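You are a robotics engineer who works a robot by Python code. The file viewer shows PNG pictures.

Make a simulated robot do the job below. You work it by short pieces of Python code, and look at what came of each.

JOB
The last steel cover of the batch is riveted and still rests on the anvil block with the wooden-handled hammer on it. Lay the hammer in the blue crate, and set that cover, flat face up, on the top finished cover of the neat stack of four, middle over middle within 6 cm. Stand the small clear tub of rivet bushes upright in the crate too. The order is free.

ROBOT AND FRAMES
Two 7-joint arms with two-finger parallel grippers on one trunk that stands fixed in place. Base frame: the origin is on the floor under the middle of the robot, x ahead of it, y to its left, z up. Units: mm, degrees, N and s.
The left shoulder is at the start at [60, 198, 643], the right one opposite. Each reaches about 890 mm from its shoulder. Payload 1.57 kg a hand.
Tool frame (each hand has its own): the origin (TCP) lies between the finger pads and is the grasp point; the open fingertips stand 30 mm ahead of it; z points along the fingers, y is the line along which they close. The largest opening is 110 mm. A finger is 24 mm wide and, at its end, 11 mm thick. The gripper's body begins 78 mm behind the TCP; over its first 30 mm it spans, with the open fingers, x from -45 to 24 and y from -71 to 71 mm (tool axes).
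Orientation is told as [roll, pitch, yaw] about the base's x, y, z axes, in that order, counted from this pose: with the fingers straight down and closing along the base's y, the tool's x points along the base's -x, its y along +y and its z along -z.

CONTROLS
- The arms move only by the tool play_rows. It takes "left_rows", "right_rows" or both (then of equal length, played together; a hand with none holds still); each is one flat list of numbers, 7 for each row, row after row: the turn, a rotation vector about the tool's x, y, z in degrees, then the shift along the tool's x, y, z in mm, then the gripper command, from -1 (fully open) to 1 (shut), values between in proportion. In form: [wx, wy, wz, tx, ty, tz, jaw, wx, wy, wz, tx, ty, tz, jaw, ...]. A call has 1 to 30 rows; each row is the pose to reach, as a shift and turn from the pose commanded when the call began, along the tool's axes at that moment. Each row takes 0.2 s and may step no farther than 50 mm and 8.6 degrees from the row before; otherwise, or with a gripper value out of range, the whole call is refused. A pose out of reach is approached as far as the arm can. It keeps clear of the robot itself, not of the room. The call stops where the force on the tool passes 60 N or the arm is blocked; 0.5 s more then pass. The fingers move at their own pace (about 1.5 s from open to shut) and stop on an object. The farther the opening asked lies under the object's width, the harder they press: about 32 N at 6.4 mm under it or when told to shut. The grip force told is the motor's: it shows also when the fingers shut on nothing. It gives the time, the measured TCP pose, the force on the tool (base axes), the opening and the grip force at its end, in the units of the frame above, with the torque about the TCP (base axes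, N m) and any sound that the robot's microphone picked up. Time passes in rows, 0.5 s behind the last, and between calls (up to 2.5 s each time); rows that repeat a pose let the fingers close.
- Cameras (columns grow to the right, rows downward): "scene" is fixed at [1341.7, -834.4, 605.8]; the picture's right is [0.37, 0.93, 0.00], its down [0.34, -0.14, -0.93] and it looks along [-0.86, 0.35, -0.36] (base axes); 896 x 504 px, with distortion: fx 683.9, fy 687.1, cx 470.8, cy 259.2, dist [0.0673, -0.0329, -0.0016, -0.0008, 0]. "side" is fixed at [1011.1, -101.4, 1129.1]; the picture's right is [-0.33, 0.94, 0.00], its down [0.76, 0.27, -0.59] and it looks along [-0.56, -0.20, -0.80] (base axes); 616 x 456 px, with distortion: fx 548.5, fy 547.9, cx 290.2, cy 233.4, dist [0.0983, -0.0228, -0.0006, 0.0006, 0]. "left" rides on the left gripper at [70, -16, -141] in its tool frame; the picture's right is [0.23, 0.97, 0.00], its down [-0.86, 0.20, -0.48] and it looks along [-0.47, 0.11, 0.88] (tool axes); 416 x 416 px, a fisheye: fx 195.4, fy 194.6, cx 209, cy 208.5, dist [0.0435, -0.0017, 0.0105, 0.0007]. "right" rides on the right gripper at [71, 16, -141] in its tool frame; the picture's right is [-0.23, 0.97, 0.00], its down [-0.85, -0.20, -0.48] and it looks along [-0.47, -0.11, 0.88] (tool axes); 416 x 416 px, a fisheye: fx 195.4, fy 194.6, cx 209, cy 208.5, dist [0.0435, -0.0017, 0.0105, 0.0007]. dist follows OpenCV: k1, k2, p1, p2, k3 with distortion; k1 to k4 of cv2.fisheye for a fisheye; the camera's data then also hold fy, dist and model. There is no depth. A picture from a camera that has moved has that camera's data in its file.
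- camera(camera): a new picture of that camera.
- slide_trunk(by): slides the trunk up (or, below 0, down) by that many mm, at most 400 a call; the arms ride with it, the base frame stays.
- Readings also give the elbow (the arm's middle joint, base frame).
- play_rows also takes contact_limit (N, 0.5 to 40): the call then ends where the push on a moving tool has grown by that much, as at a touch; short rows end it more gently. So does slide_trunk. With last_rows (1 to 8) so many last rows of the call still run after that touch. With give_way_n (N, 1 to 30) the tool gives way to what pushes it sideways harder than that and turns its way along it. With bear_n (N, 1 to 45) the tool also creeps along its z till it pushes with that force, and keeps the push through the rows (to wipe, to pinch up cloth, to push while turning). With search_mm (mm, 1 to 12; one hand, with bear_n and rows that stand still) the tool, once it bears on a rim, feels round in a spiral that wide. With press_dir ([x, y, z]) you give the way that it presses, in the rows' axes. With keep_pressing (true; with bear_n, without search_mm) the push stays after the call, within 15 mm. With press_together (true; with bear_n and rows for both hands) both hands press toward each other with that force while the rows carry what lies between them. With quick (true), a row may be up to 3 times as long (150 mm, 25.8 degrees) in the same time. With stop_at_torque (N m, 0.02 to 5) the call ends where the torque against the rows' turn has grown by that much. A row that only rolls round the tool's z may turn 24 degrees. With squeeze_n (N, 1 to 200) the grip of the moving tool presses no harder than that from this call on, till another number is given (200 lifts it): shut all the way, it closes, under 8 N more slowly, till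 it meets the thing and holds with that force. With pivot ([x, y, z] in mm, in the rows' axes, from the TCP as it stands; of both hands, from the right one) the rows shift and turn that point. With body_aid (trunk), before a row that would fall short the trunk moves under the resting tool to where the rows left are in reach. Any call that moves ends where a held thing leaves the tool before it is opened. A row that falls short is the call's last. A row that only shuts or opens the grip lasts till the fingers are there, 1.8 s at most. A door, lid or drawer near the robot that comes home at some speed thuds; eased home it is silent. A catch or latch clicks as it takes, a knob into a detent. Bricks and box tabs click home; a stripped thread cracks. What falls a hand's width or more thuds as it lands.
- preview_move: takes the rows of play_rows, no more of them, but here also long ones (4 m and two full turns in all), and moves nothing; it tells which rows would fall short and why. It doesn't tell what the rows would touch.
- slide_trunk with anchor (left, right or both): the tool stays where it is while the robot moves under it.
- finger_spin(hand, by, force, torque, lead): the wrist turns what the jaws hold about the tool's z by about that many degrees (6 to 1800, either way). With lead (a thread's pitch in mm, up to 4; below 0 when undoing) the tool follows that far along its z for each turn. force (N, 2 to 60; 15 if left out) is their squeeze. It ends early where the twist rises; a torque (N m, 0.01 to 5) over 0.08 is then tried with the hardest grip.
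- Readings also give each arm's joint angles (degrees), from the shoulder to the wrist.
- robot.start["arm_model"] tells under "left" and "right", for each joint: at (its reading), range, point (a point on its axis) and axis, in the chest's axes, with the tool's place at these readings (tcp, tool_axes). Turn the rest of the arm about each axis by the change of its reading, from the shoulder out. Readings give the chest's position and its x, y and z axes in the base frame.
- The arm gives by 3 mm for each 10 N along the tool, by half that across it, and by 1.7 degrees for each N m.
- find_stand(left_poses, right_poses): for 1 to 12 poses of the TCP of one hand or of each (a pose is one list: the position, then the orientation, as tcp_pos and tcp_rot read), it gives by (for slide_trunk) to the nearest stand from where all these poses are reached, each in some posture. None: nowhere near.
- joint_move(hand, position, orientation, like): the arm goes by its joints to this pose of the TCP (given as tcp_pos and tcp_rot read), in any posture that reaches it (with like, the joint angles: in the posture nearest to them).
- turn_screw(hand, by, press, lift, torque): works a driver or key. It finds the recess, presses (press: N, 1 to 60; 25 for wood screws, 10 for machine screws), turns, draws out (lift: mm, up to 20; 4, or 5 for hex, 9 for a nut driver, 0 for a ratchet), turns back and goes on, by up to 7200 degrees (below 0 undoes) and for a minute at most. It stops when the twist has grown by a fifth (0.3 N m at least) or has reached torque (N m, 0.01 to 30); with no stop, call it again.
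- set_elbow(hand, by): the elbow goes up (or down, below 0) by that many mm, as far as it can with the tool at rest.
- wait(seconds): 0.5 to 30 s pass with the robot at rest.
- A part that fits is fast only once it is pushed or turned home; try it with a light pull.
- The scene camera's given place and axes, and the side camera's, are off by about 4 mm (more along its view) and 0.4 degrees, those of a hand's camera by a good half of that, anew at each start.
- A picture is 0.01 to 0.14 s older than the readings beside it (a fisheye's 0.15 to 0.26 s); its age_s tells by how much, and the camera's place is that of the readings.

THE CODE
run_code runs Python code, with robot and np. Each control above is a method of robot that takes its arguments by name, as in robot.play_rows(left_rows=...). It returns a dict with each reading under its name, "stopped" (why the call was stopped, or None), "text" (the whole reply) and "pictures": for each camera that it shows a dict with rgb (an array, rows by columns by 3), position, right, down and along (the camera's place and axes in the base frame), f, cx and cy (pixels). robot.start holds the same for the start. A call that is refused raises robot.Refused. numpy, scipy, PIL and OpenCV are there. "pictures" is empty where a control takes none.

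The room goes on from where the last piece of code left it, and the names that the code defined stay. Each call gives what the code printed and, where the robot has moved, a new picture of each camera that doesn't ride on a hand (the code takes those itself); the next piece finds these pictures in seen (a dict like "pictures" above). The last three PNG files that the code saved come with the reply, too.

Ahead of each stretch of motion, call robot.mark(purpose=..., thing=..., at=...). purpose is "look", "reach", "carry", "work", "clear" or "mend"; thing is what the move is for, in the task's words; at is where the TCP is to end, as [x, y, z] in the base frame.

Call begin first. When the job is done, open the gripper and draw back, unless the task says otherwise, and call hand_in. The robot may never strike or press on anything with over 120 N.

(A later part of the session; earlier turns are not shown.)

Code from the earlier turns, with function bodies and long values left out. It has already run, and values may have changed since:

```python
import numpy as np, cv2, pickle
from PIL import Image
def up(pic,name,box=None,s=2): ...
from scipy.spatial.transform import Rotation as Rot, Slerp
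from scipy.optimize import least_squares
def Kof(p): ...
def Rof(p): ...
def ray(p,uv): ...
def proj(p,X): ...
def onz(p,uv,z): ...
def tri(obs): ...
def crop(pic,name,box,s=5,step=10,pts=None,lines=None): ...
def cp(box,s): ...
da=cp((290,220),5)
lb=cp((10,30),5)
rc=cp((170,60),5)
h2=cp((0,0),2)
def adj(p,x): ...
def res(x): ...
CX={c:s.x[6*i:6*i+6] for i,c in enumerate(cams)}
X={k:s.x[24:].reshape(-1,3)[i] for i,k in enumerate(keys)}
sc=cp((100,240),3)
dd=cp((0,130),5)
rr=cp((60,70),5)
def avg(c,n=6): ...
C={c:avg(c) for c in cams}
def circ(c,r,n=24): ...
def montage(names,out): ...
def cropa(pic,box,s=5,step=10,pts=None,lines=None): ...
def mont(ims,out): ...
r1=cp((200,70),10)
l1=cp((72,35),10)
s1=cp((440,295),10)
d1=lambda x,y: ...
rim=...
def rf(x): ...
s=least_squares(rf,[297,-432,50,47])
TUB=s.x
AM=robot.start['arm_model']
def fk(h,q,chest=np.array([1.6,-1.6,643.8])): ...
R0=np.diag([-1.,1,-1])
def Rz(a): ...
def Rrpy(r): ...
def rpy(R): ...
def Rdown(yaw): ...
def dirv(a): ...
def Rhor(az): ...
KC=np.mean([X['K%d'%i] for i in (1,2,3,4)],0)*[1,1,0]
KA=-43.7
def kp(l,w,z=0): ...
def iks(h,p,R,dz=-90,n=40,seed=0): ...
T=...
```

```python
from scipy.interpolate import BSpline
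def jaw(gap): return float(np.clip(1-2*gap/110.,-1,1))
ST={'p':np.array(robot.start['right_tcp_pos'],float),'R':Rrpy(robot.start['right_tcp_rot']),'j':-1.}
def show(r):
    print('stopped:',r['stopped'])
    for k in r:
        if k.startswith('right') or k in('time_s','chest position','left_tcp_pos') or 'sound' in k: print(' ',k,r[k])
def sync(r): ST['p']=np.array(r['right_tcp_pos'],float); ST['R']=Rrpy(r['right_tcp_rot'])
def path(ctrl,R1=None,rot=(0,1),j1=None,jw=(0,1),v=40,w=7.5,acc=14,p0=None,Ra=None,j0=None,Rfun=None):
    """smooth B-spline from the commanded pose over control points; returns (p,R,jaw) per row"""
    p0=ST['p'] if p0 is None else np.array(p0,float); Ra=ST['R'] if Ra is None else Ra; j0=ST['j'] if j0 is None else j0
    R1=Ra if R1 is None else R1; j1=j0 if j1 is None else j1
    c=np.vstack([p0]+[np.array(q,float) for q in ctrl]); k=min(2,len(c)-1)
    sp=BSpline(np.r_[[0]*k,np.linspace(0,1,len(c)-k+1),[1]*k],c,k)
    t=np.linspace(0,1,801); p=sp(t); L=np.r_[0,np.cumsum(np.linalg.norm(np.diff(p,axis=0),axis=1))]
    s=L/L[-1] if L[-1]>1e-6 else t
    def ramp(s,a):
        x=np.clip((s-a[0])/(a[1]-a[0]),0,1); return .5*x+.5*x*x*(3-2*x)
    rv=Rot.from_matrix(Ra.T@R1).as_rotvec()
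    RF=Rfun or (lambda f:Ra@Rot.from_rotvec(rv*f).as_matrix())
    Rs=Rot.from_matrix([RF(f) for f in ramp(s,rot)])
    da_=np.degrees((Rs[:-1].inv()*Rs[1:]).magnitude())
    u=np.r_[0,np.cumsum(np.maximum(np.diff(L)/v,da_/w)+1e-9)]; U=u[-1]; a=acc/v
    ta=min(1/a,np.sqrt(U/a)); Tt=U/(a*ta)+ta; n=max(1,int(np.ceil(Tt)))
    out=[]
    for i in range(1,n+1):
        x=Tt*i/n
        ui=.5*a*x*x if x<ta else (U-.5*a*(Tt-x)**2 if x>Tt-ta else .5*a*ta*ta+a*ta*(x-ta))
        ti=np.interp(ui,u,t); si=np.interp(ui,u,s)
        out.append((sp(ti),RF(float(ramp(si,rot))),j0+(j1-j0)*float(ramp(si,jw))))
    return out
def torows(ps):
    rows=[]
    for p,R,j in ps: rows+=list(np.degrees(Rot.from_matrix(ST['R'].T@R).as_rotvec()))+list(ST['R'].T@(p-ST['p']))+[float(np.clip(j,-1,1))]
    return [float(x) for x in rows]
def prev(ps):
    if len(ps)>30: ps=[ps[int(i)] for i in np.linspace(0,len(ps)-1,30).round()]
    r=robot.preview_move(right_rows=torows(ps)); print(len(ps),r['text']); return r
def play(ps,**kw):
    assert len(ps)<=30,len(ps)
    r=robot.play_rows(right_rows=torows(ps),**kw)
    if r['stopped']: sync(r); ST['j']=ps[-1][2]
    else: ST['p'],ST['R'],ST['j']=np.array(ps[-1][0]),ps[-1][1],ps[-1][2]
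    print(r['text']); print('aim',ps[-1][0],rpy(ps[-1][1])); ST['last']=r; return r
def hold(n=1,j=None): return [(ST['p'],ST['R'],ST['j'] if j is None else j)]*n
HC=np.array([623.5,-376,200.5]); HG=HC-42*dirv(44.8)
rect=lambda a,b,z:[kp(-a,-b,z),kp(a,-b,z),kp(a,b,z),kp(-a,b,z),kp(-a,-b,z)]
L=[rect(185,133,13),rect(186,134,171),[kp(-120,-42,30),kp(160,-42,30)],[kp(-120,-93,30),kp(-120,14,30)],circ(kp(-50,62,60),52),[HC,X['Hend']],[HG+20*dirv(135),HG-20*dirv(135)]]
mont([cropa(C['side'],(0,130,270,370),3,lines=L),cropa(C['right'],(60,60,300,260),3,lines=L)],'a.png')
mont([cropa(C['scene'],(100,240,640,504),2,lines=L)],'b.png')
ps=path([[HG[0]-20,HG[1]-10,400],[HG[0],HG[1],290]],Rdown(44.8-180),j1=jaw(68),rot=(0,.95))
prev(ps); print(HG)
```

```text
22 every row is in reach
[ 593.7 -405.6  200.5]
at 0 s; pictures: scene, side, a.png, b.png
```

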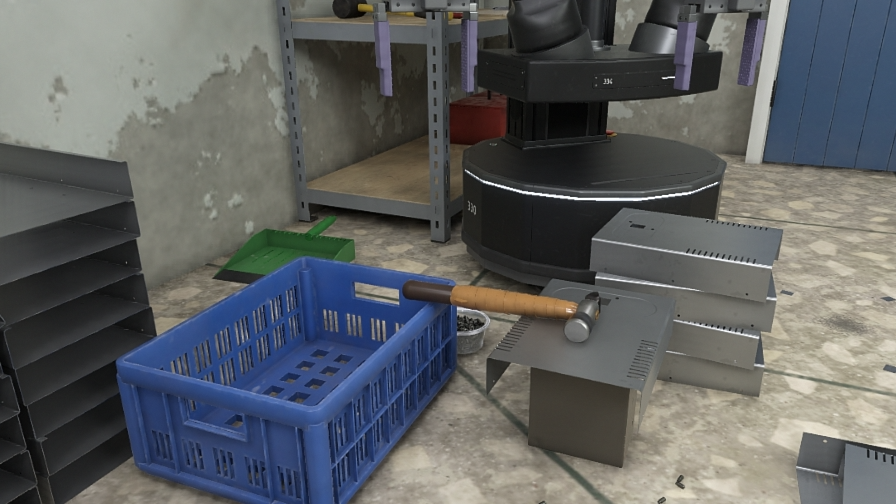

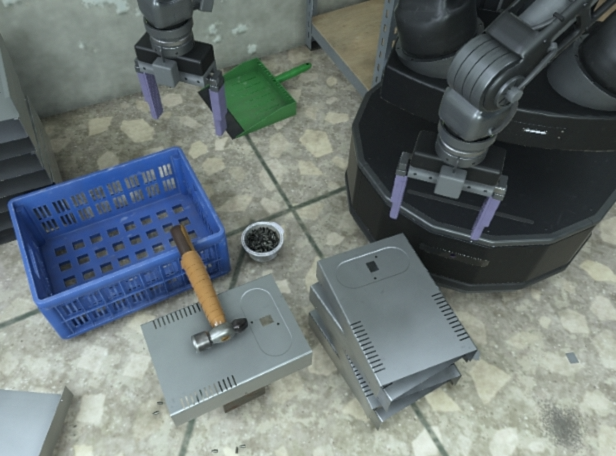

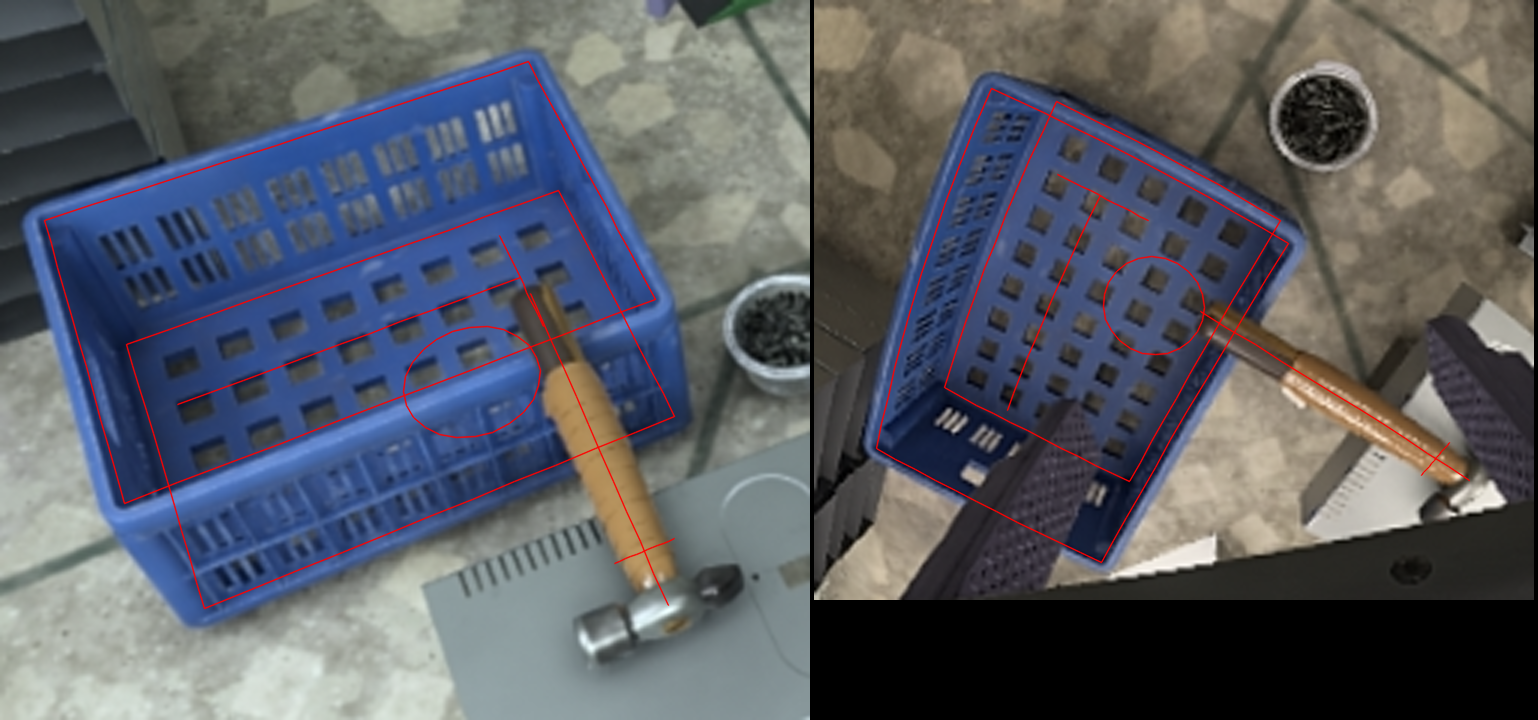

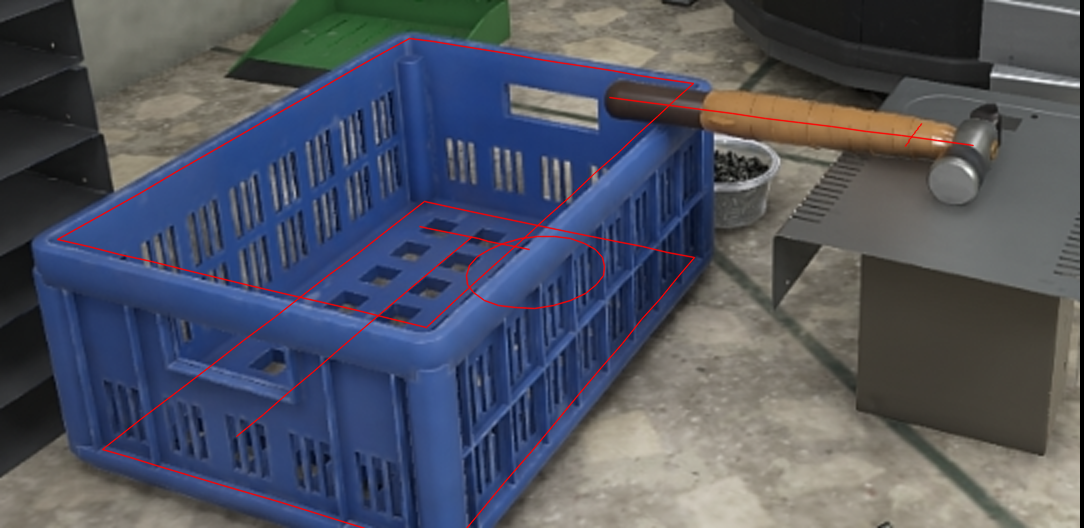

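```python
robot.mark(purpose='reach',thing='wooden-handled hammer',at=[float(HG[0]),float(HG[1]),215.])
r=robot.slide_trunk(by=-88,anchor='left'); print(r['text']); sync(r)
RH=Rdown(44.8-180); RK=Rdown(KA)
A=np.array
chain=[(A([HG[0],HG[1],290]),RH,0),(A([HG[0],HG[1],215]),RH,0),(A([HG[0],HG[1],280]),RH,0),(kp(-80,-42,260),RK,0),(kp(-80,-42,47),RK,0),(kp(-80,-42,250),RK,0),
(A([297.5,-432,250]),Rdown(0),-1),(A([297.5,-432,50]),Rdown(0),-1),(A([297.5,-432,260]),Rdown(0),-1),(kp(-50,62,260),Rdown(46.3),-1),(kp(-50,62,63),Rdown(46.3),-1),(kp(-50,62,260),Rdown(46.3),-1),
(A([440,-400,290]),Rhor(-8),-.2),(A([420,-330,181]),Rhor(-8),0.3),(A([520,-334,181]),Rhor(-8),0.3),(A([520,-334,320]),Rhor(-8),1),(A([440,-198,320]),Rhor(66),1),(A([440,-198,284]),Rhor(66),1),(A([440,-198,284])-100*dirv(66),Rhor(66),.4)]
r=prev(chain); print(r.keys())
```

```text
time_s: 1.9
left_tcp_pos: [456.5, -66.3, 489.4]
left_tcp_rot: [0.0, 0.0, 0.0]
left_contact_force: [0.4, -0.1, 0.2]
left_torque: [0.03, 0.0, 0.01]
left_finger_gap: 109.8
left_finger_force: 0.1
left_joint angles: [-48.5, 35.4, -14.2, 89.2, -8.6, 68.4, 40.0]
left_elbow: [203.8, 139.1, 825.0]
right_tcp_pos: [387.1, -513.5, 406.2]
right_tcp_rot: [0.1, 0.1, 0.0]
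right_contact_force: [0.6, -0.4, 1.4]
right_torque: [0.0, 0.0, -0.02]
right_finger_gap: 110.0
right_finger_force: 0.1
right_joint angles: [20.2, 12.0, -20.9, 101.6, -13.4, 54.8, -33.7]
right_elbow: [144.1, -342.9, 816.0]
trunk travel left (down, up): [-3.0, 587.0]
chest position: [0.7, -0.4, 555.5]
chest axes: [[1.0, 0.0, -0.0014], [0.0, 1.0, 0.0013], [0.0014, -0.0013, 1.0]]
19 every row is in reach
dict_keys(['stopped', 'text', 'every row is in reach', 'pictures'])
at 2 s; pictures: scene, side
```

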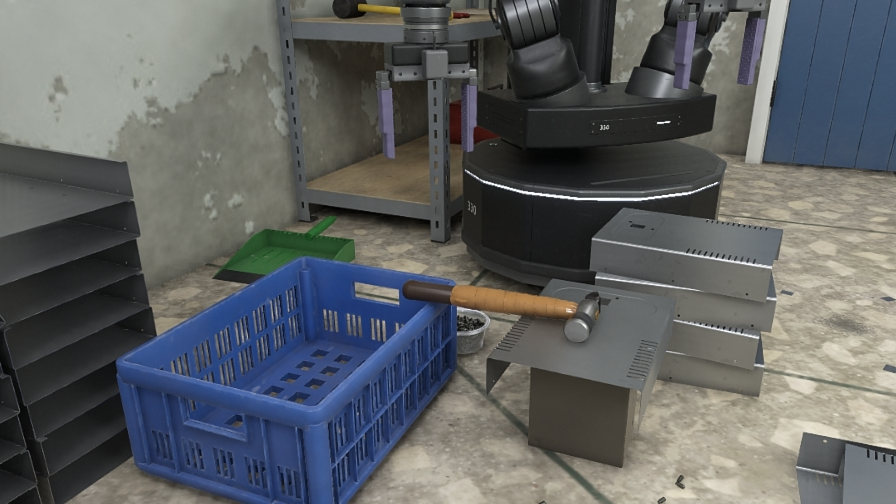

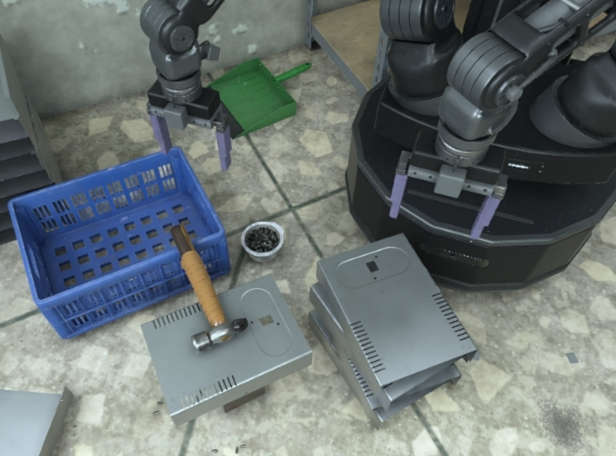

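```python
RH2=Rdown(44.8); RK2=Rdown(KA+180)
chain2=[(A([HG[0],HG[1],290]),RH2,0),(A([HG[0],HG[1],215]),RH2,0),(A([HG[0],HG[1],280]),RH2,0),(kp(-80,-42,260),RK2,0),(kp(-80,-42,47),RK2,0),(kp(-80,-42,250),RK2,0)]
r=prev(chain2)
R1=avg('right',3); PICS=[C['right'],R1]
mont([cropa(R1,(30,30,416,280),3,lines=L+[circ(TUB[:3],51.5)])],'a.png')
```

```text
6 right hand would fall short: row 5 (row 5: joint 7 at its end (1 is at the shoulder); short by 8.0 mm and 0.0 degrees; another posture of the arm reaches the last pose; with body_aid the robot looks for a place from which the rows are in reach)
at 2 s; pictures: scene, side, a.png
```

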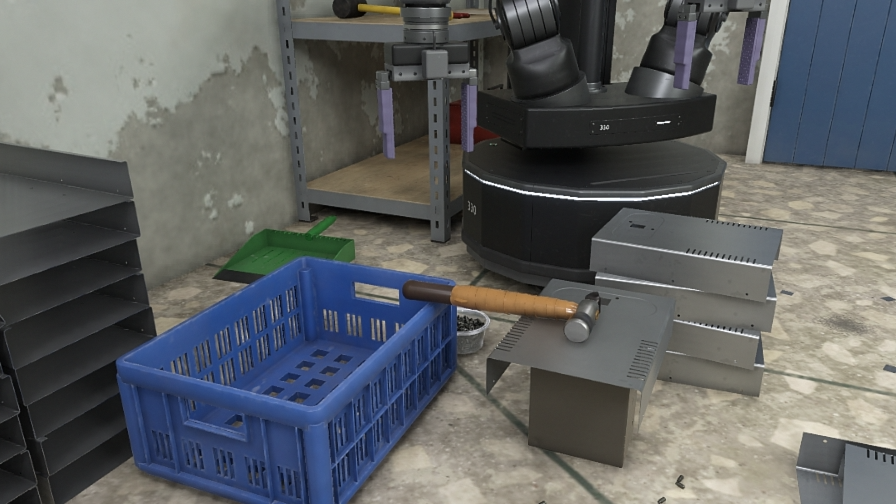

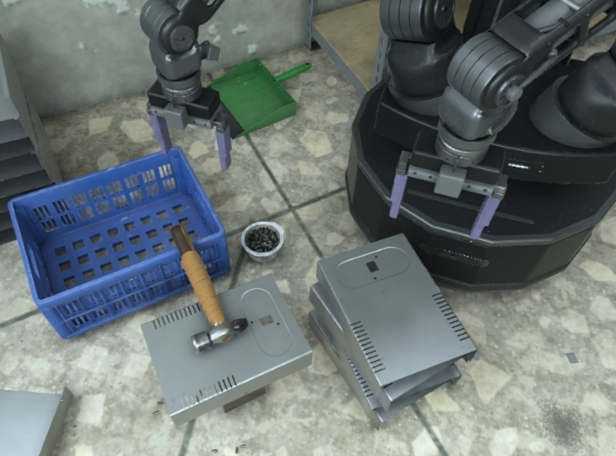

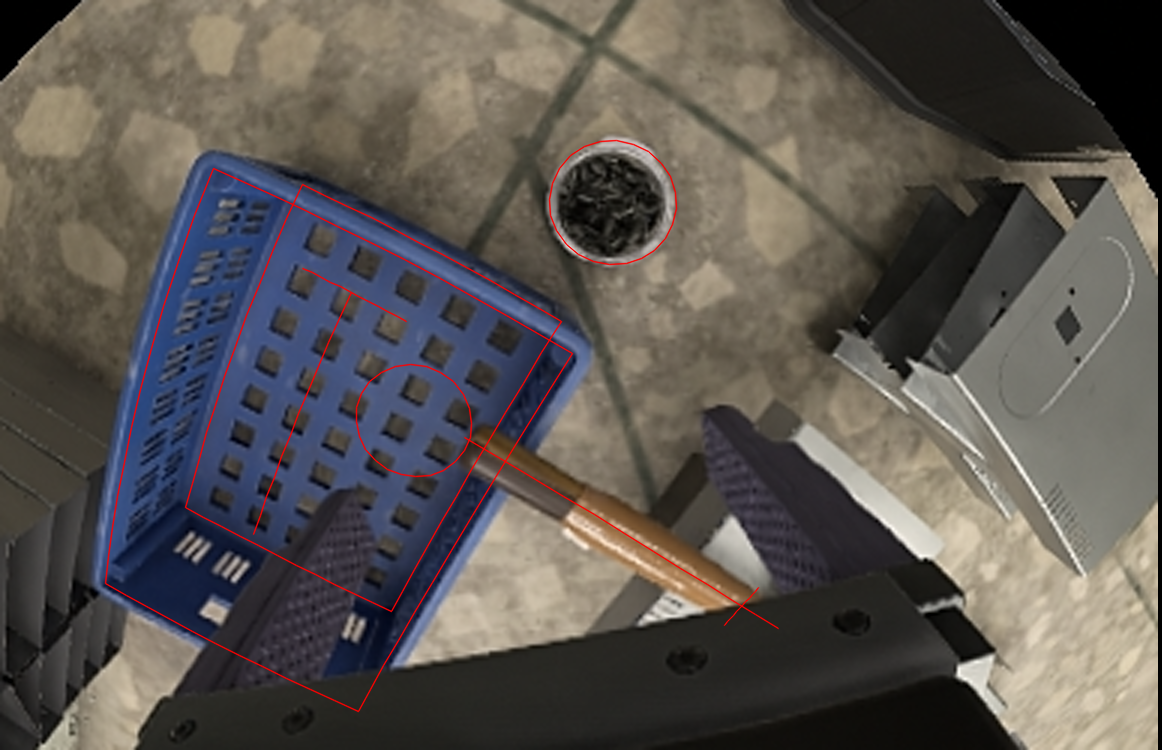

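```python
ST['R']=Rdown(0)
robot.mark(purpose='reach',thing='wooden-handled hammer',at=[float(HG[0]),float(HG[1]),215.])
ps=path([[HG[0],HG[1],385],[HG[0],HG[1],270]],RH,j1=jaw(66),rot=(0,.92),w=8.2)
print(len(ps)); r=play(ps)
R2=avg('right',3); PICS.append(R2)
AC=[X['A1'],X['A2'],X['A3'],X['A4'],X['A1']]
mont([cropa(R2,(0,0,416,330),3,lines=[[HC,X['Hend']],[HG+20*dirv(135),HG-20*dirv(135)],AC])],'a.png')
```

```text
20
time_s: 6.9
left_tcp_pos: [456.8, -68.4, 488.4]
left_tcp_rot: [0.1, 0.1, 0.0]
left_contact_force: [0.1, 0.6, 0.0]
left_torque: [-0.01, 0.0, -0.01]
left_finger_gap: 109.8
left_finger_force: 0.1
left_joint angles: [-48.6, 35.4, -14.2, 89.3, -8.6, 68.4, 40.1]
left_elbow: [205.6, 135.0, 821.7]
right_tcp_pos: [593.3, -402.9, 270.9]
right_tcp_rot: [0.0, 0.0, -135.0]
right_contact_force: [0.0, 0.3, -0.8]
right_torque: [-0.01, -0.01, 0.01]
right_finger_gap: 66.8
right_finger_force: 0.0
right_joint angles: [1.1, 55.9, -35.6, 68.9, 12.6, 53.7, 107.1]
right_elbow: [328.2, -274.7, 687.6]
right joints allow a turn about the tool's z of: [80.0, -310.0]
trunk travel left (down, up): [-3.0, 587.0]
chest position: [1.0, -0.3, 555.5]
chest axes: [[1.0, 0.0, -0.0021], [0.0, 1.0, 0.001], [0.0021, -0.001, 1.0]]
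aim [ 593.7 -405.6  270. ] [   0.     0.  -135.2]
at 7 s; pictures: scene, side, a.png
```

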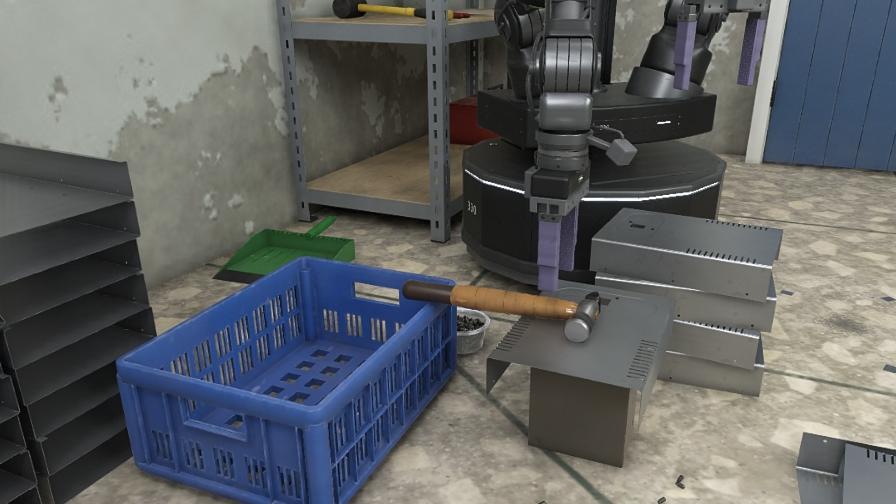

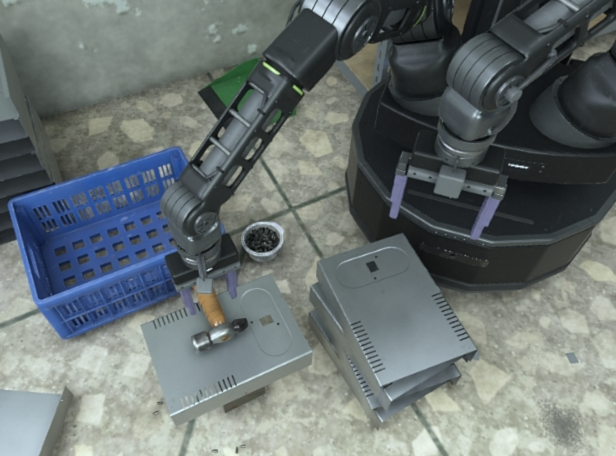

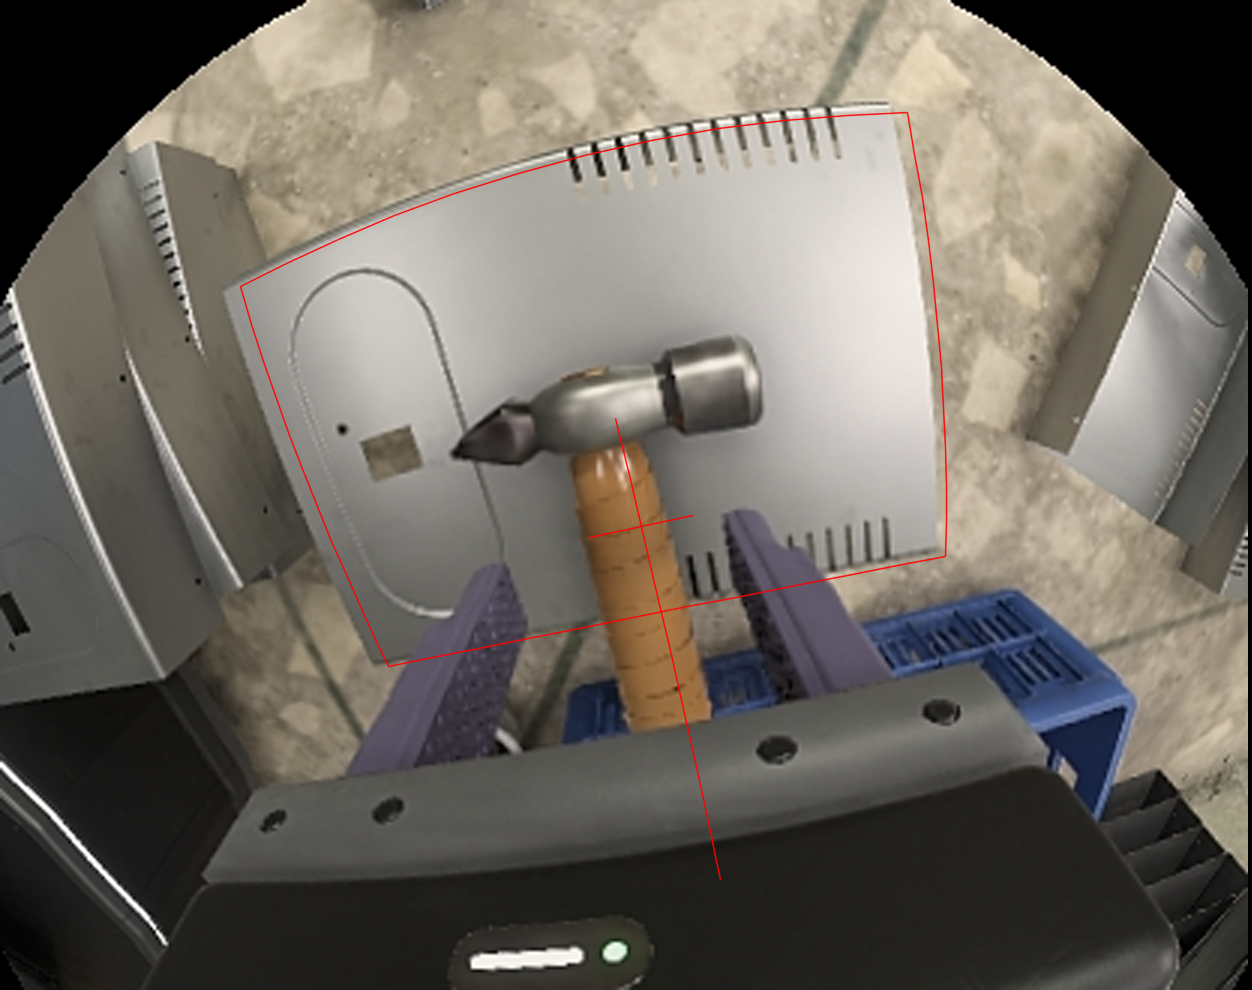

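```python
def fingers(r,h='right'):
    p=np.array(r[h+'_tcp_pos']);R=Rrpy(r[h+'_tcp_rot']);g=r[h+'_finger_gap']/2; out=[]
    for s in(-1,1):
        out.append([p+R@A(q) for q in [(12,s*g,-50),(12,s*g,30),(-12,s*g,30),(-12,s*g,-50)]])
        out.append([p+R@A(q) for q in [(12,s*g,30),(12,s*(g+11),30),(-12,s*(g+11),30),(-12,s*g,30)]])
    return out
rr_=robot.camera(camera='right'); print(rr_['text']); raw=rr_['pictures']['right']
F=fingers(r); FL=fingers(r,'left')
mont([cropa(R2,(110,100,310,280),4,lines=F),cropa(raw,(110,100,310,280),4,lines=F+[[HC,X['Hend']]])],'a.png')
S1=avg('scene',3); D1=avg('side',3)
mont([cropa(S1,(510,110,650,350),4,lines=F),cropa(D1,(160,230,260,360),6,lines=F)],'b.png')
mont([cropa(S1,(660,0,780,100),6,lines=FL),cropa(D1,(380,150,510,250),6,lines=FL)],'c.png')
```

```text
taken
at 7 s; pictures: a.png, b.png, c.png
```

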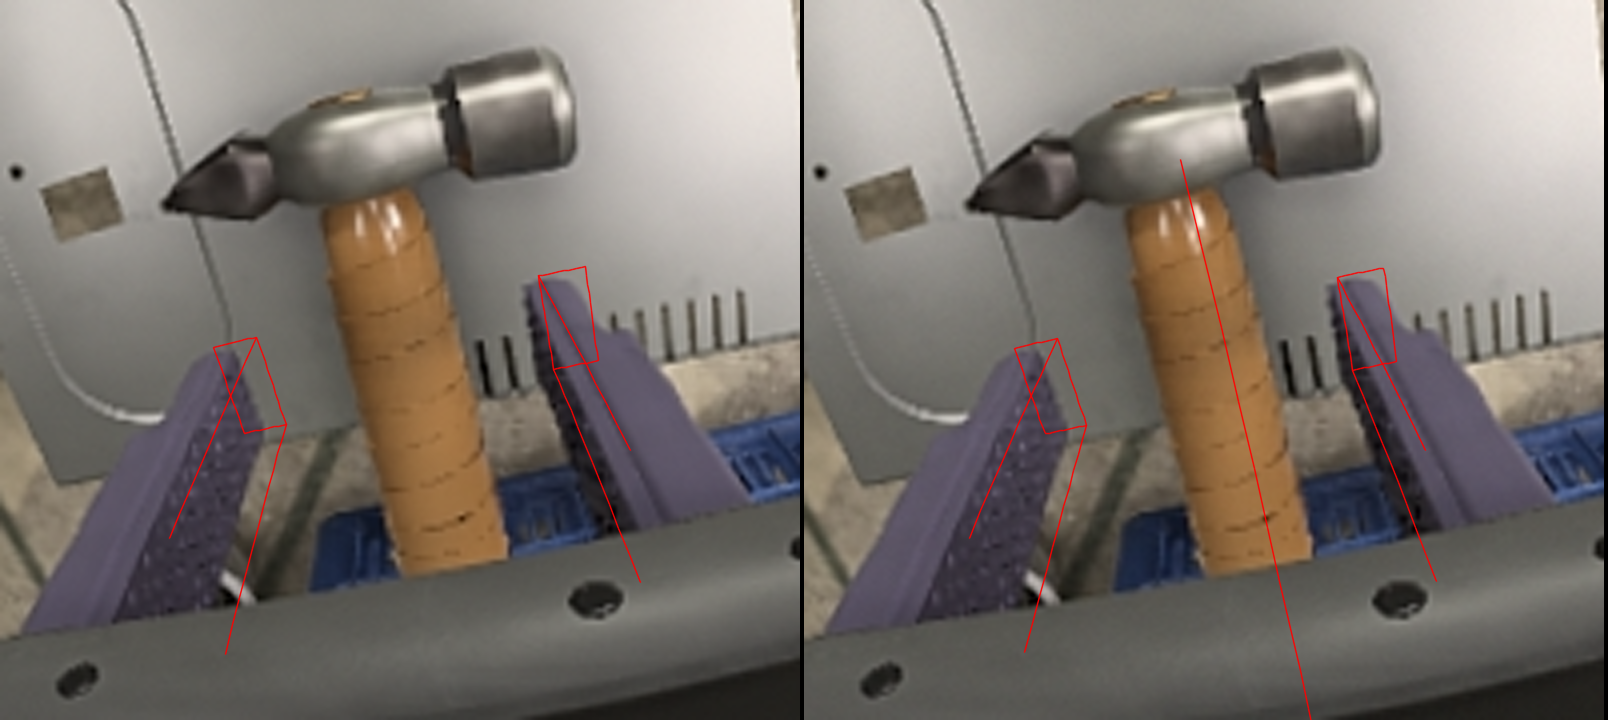

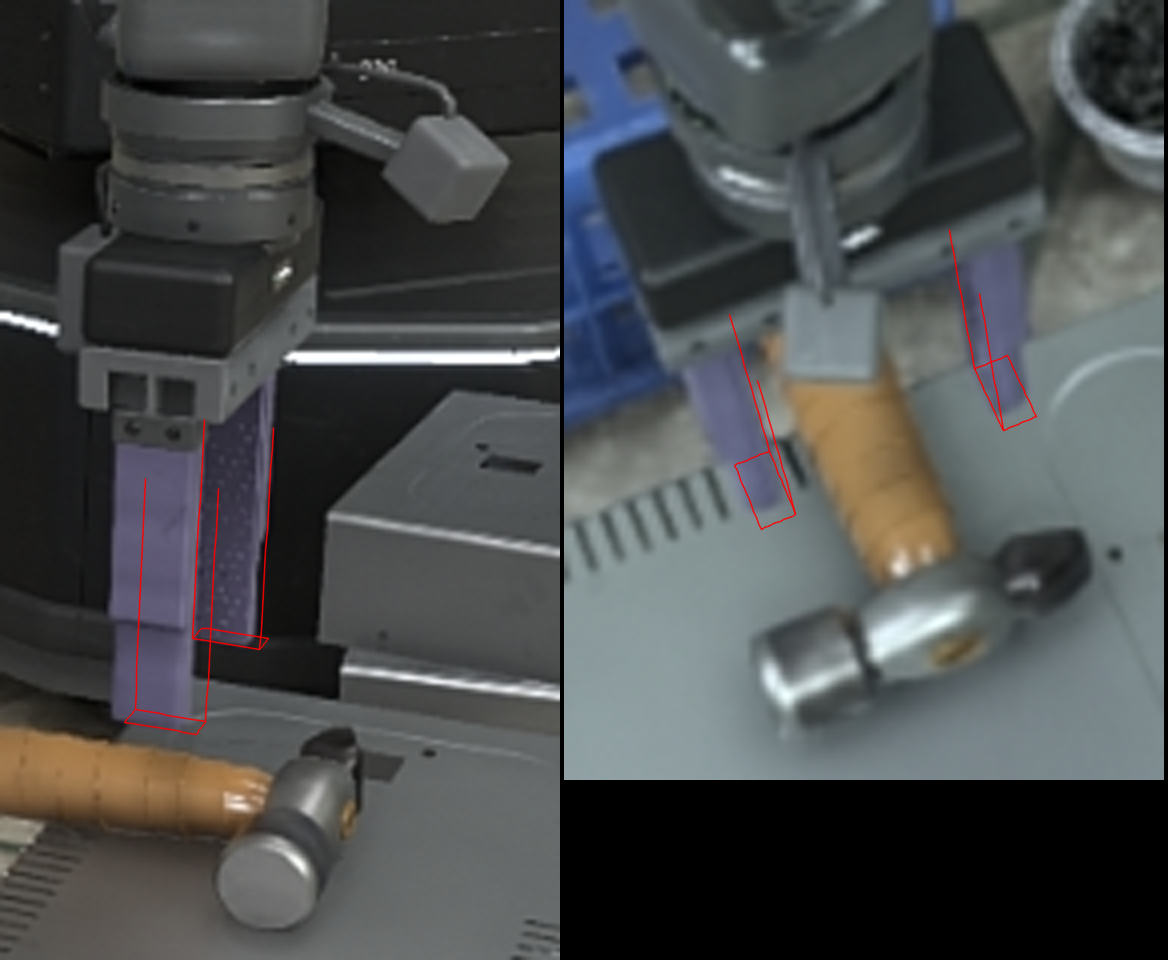

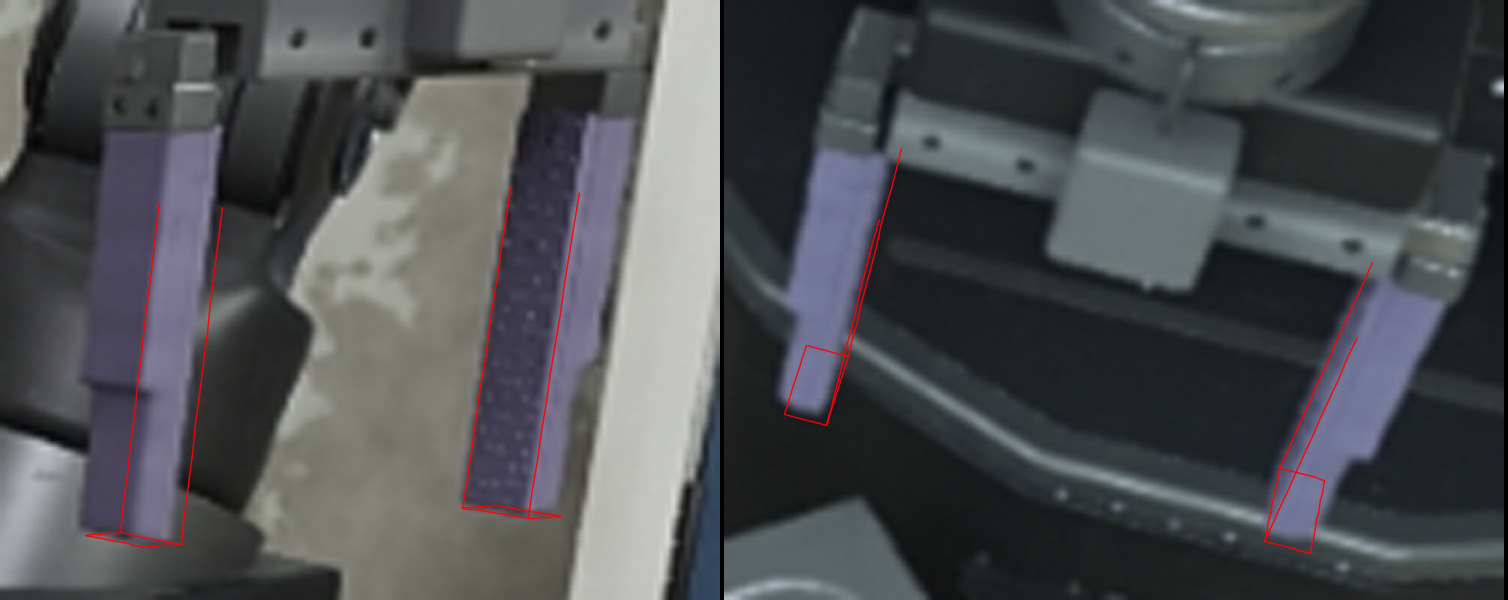

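```python
def goal(p):  # command that makes the reading end at p
    return ST['p']+(np.array(p,float)-np.array(ST['last']['right_tcp_pos']))
ST['r2']=r; ST['S1']=S1; ST['D1']=D1
G=HG+2*dirv(44.8); G[2]=215
robot.mark(purpose='reach',thing='wooden-handled hammer',at=G.tolist())
g=goal(G)
ps=path([g+[0,0,25],g],v=20,acc=10)
ps+= [(ps[-1][0],ps[-1][1],1.0)]
r=play(ps)
R3=avg('right',2)
mont([cropa(R3,(60,60,360,300),3),cropa(avg('scene',2),(480,180,680,400),3)],'a.png')
```

```text
time_s: 9.2
left_tcp_pos: [456.8, -68.4, 488.3]
left_tcp_rot: [0.1, 0.1, 0.0]
left_contact_force: [-0.3, 0.3, 1.5]
left_torque: [0.0, 0.0, -0.02]
left_finger_gap: 109.8
left_finger_force: 0.2
left_joint angles: [-48.6, 35.4, -14.2, 89.3, -8.6, 68.4, 40.1]
left_elbow: [205.6, 135.0, 821.7]
right_tcp_pos: [593.2, -404.3, 216.4]
right_tcp_rot: [0.1, 0.1, -134.9]
right_contact_force: [-0.4, 0.0, 0.6]
right_torque: [0.03, 0.07, 0.01]
right_finger_gap: 30.3
right_finger_force: 32.2
right_joint angles: [4.7, 62.2, -33.8, 66.1, 14.2, 49.5, 106.2]
right_elbow: [343.7, -278.6, 650.7]
right joints allow a turn about the tool's z of: [80.0, -310.0]
trunk travel left (down, up): [-3.0, 587.0]
chest position: [1.1, -0.3, 555.5]
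chest axes: [[1.0, 0.0, -0.0021], [0.0, 1.0, 0.0011], [0.0021, -0.0011, 1.0]]
aim [ 595.5 -406.9  214.1] [   0.     0.  -135.2]
at 9 s; pictures: scene, side, a.png
```

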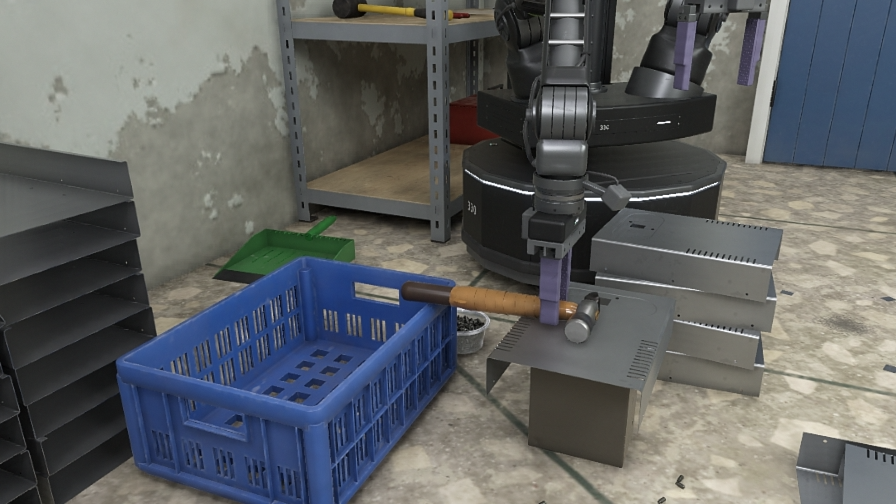

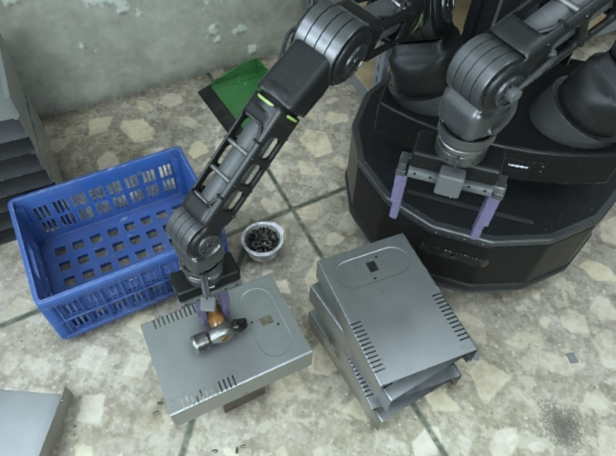

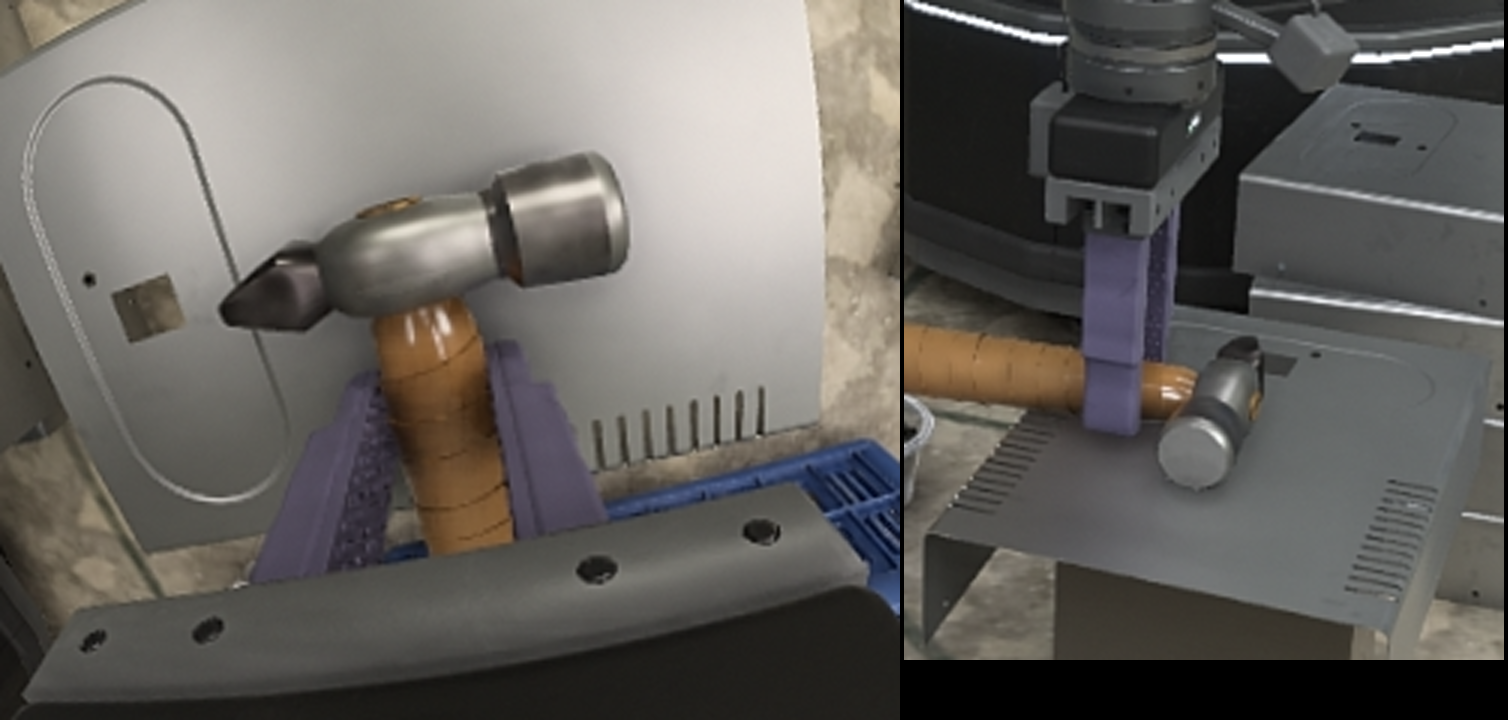

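```python
RKt=Rot.from_rotvec(-np.radians(1.8)*dirv(KA+90)).as_matrix()@RK
print('handle dir',-RKt[:,0]*100)
PH=kp(-82,-42,48)
robot.mark(purpose='carry',thing='wooden-handled hammer',at=PH.tolist())
p0=ST['p']
ps=path([[p0[0],p0[1],310],[PH[0],PH[1],315],[PH[0],PH[1],250]],RKt,rot=(.1,.92),v=36,w=7,acc=9)
print(len(ps)); prev(ps); r=play(ps)
R4=avg('right',2)
mont([cropa(R4,(0,0,416,330),3,lines=[rect(190,138,171),rect(188,136,13)])],'a.png')
```

```text
handle dir [ 72.3 -69.1   3.1]
20
20 every row is in reach
time_s: 13.5
left_tcp_pos: [456.8, -68.5, 488.4]
left_tcp_rot: [0.1, 0.1, 0.0]
left_contact_force: [-0.4, -0.2, -0.7]
left_torque: [0.02, 0.01, 0.01]
left_finger_gap: 109.8
left_finger_force: 0.0
left_joint angles: [-48.5, 35.4, -14.2, 89.3, -8.5, 68.3, 40.0]
left_elbow: [205.1, 134.5, 820.4]
right_tcp_pos: [344.1, -689.3, 251.3]
right_tcp_rot: [-0.1, -1.8, -43.8]
right_contact_force: [0.1, -0.4, -5.8]
right_torque: [-0.08, 0.01, 0.02]
right_finger_gap: 29.9
right_finger_force: 32.1
right_joint angles: [49.7, 41.8, -16.2, 72.4, 1.9, 47.5, -17.5]
right_elbow: [205.1, -441.2, 689.6]
right joints allow a turn about the tool's z of: [220.0, -180.0]
trunk travel left (down, up): [-3.0, 587.0]
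chest position: [-0.4, -1.4, 554.8]
chest axes: [[1.0, 0.0, -0.0017], [0.0, 1.0, 0.0023], [0.0017, -0.0023, 1.0]]
aim [ 344.  -691.8  250. ] [  0.   -1.8 -43.7]
at 14 s; pictures: scene, side, a.png
```

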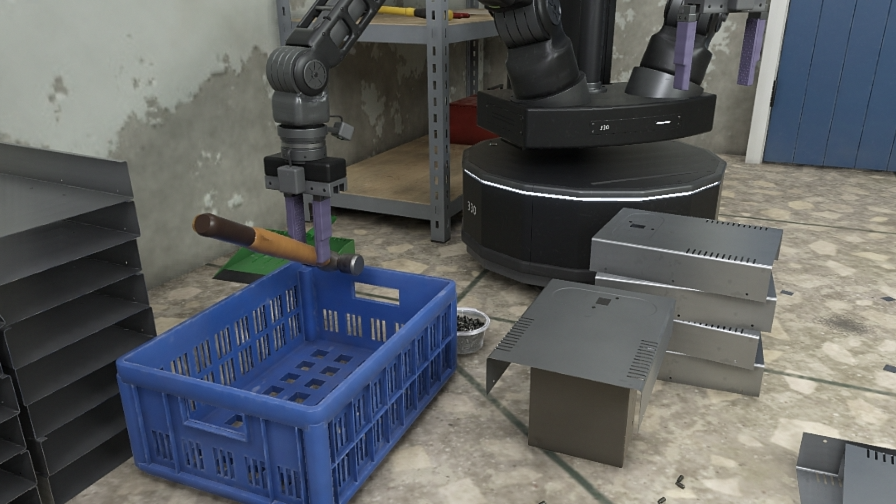

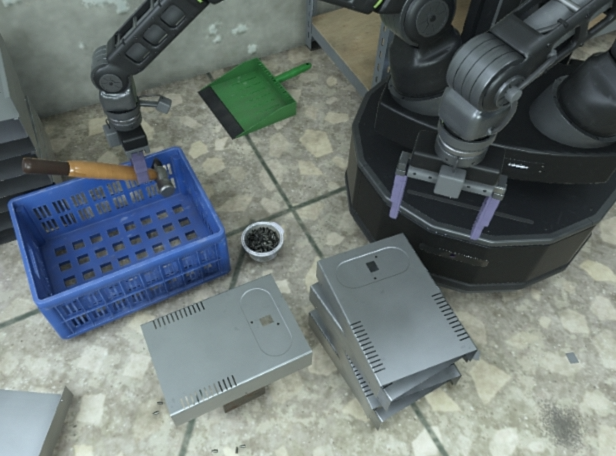

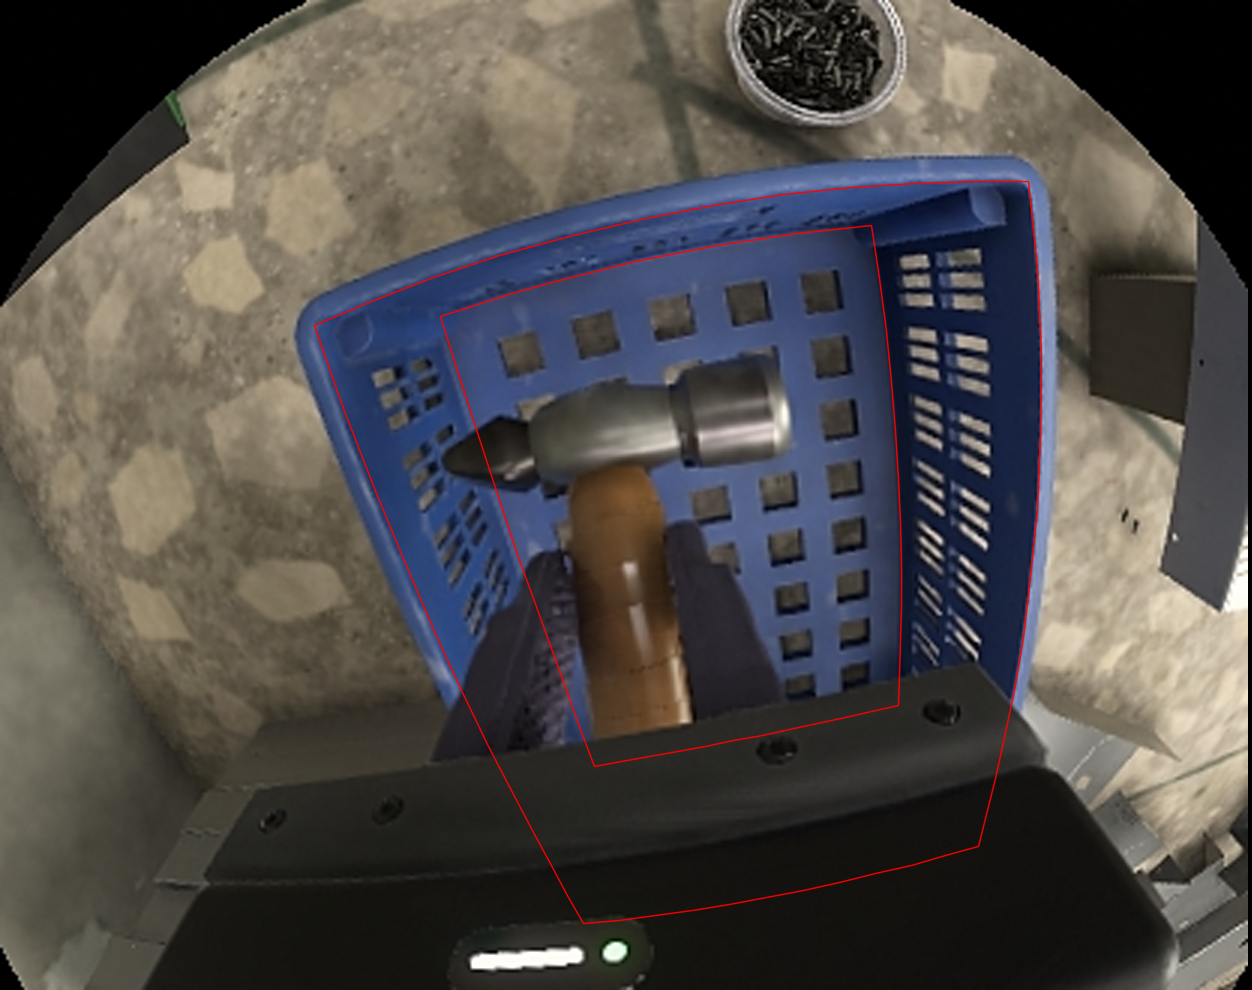

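```python
S2=adj(seen['scene'],CX['scene']); D2=adj(seen['side'],CX['side'])
S2b=avg('scene',1)
mont([cropa(S2,(180,180,380,300),4),cropa(S2b,(180,180,380,300),4)],'a.png')
mont([cropa(D2,(10,120,200,210),6)],'b.png')
e,_=tri([(S2,(201,224)),(D2,(24,165))]); f,_2=tri([(S2,(358,265)),(D2,(168,191))])
tok=lambda p:A([(p-KC)@dirv(KA),(p-KC)@dirv(KA+90),p[2]])
print(tok(e),_,tok(f),_2,tok(A(r['right_tcp_pos'])))
```

```text
[118.4 -53.2 337.3] [[0.1, 0.1], [-0.1, -0.0]] [-121.7   12.5  205. ] [[-0.1, -0.0], [0.0, 0.1]] [-83.7 -40.1 251.3]
at 14 s; pictures: a.png, b.png
```

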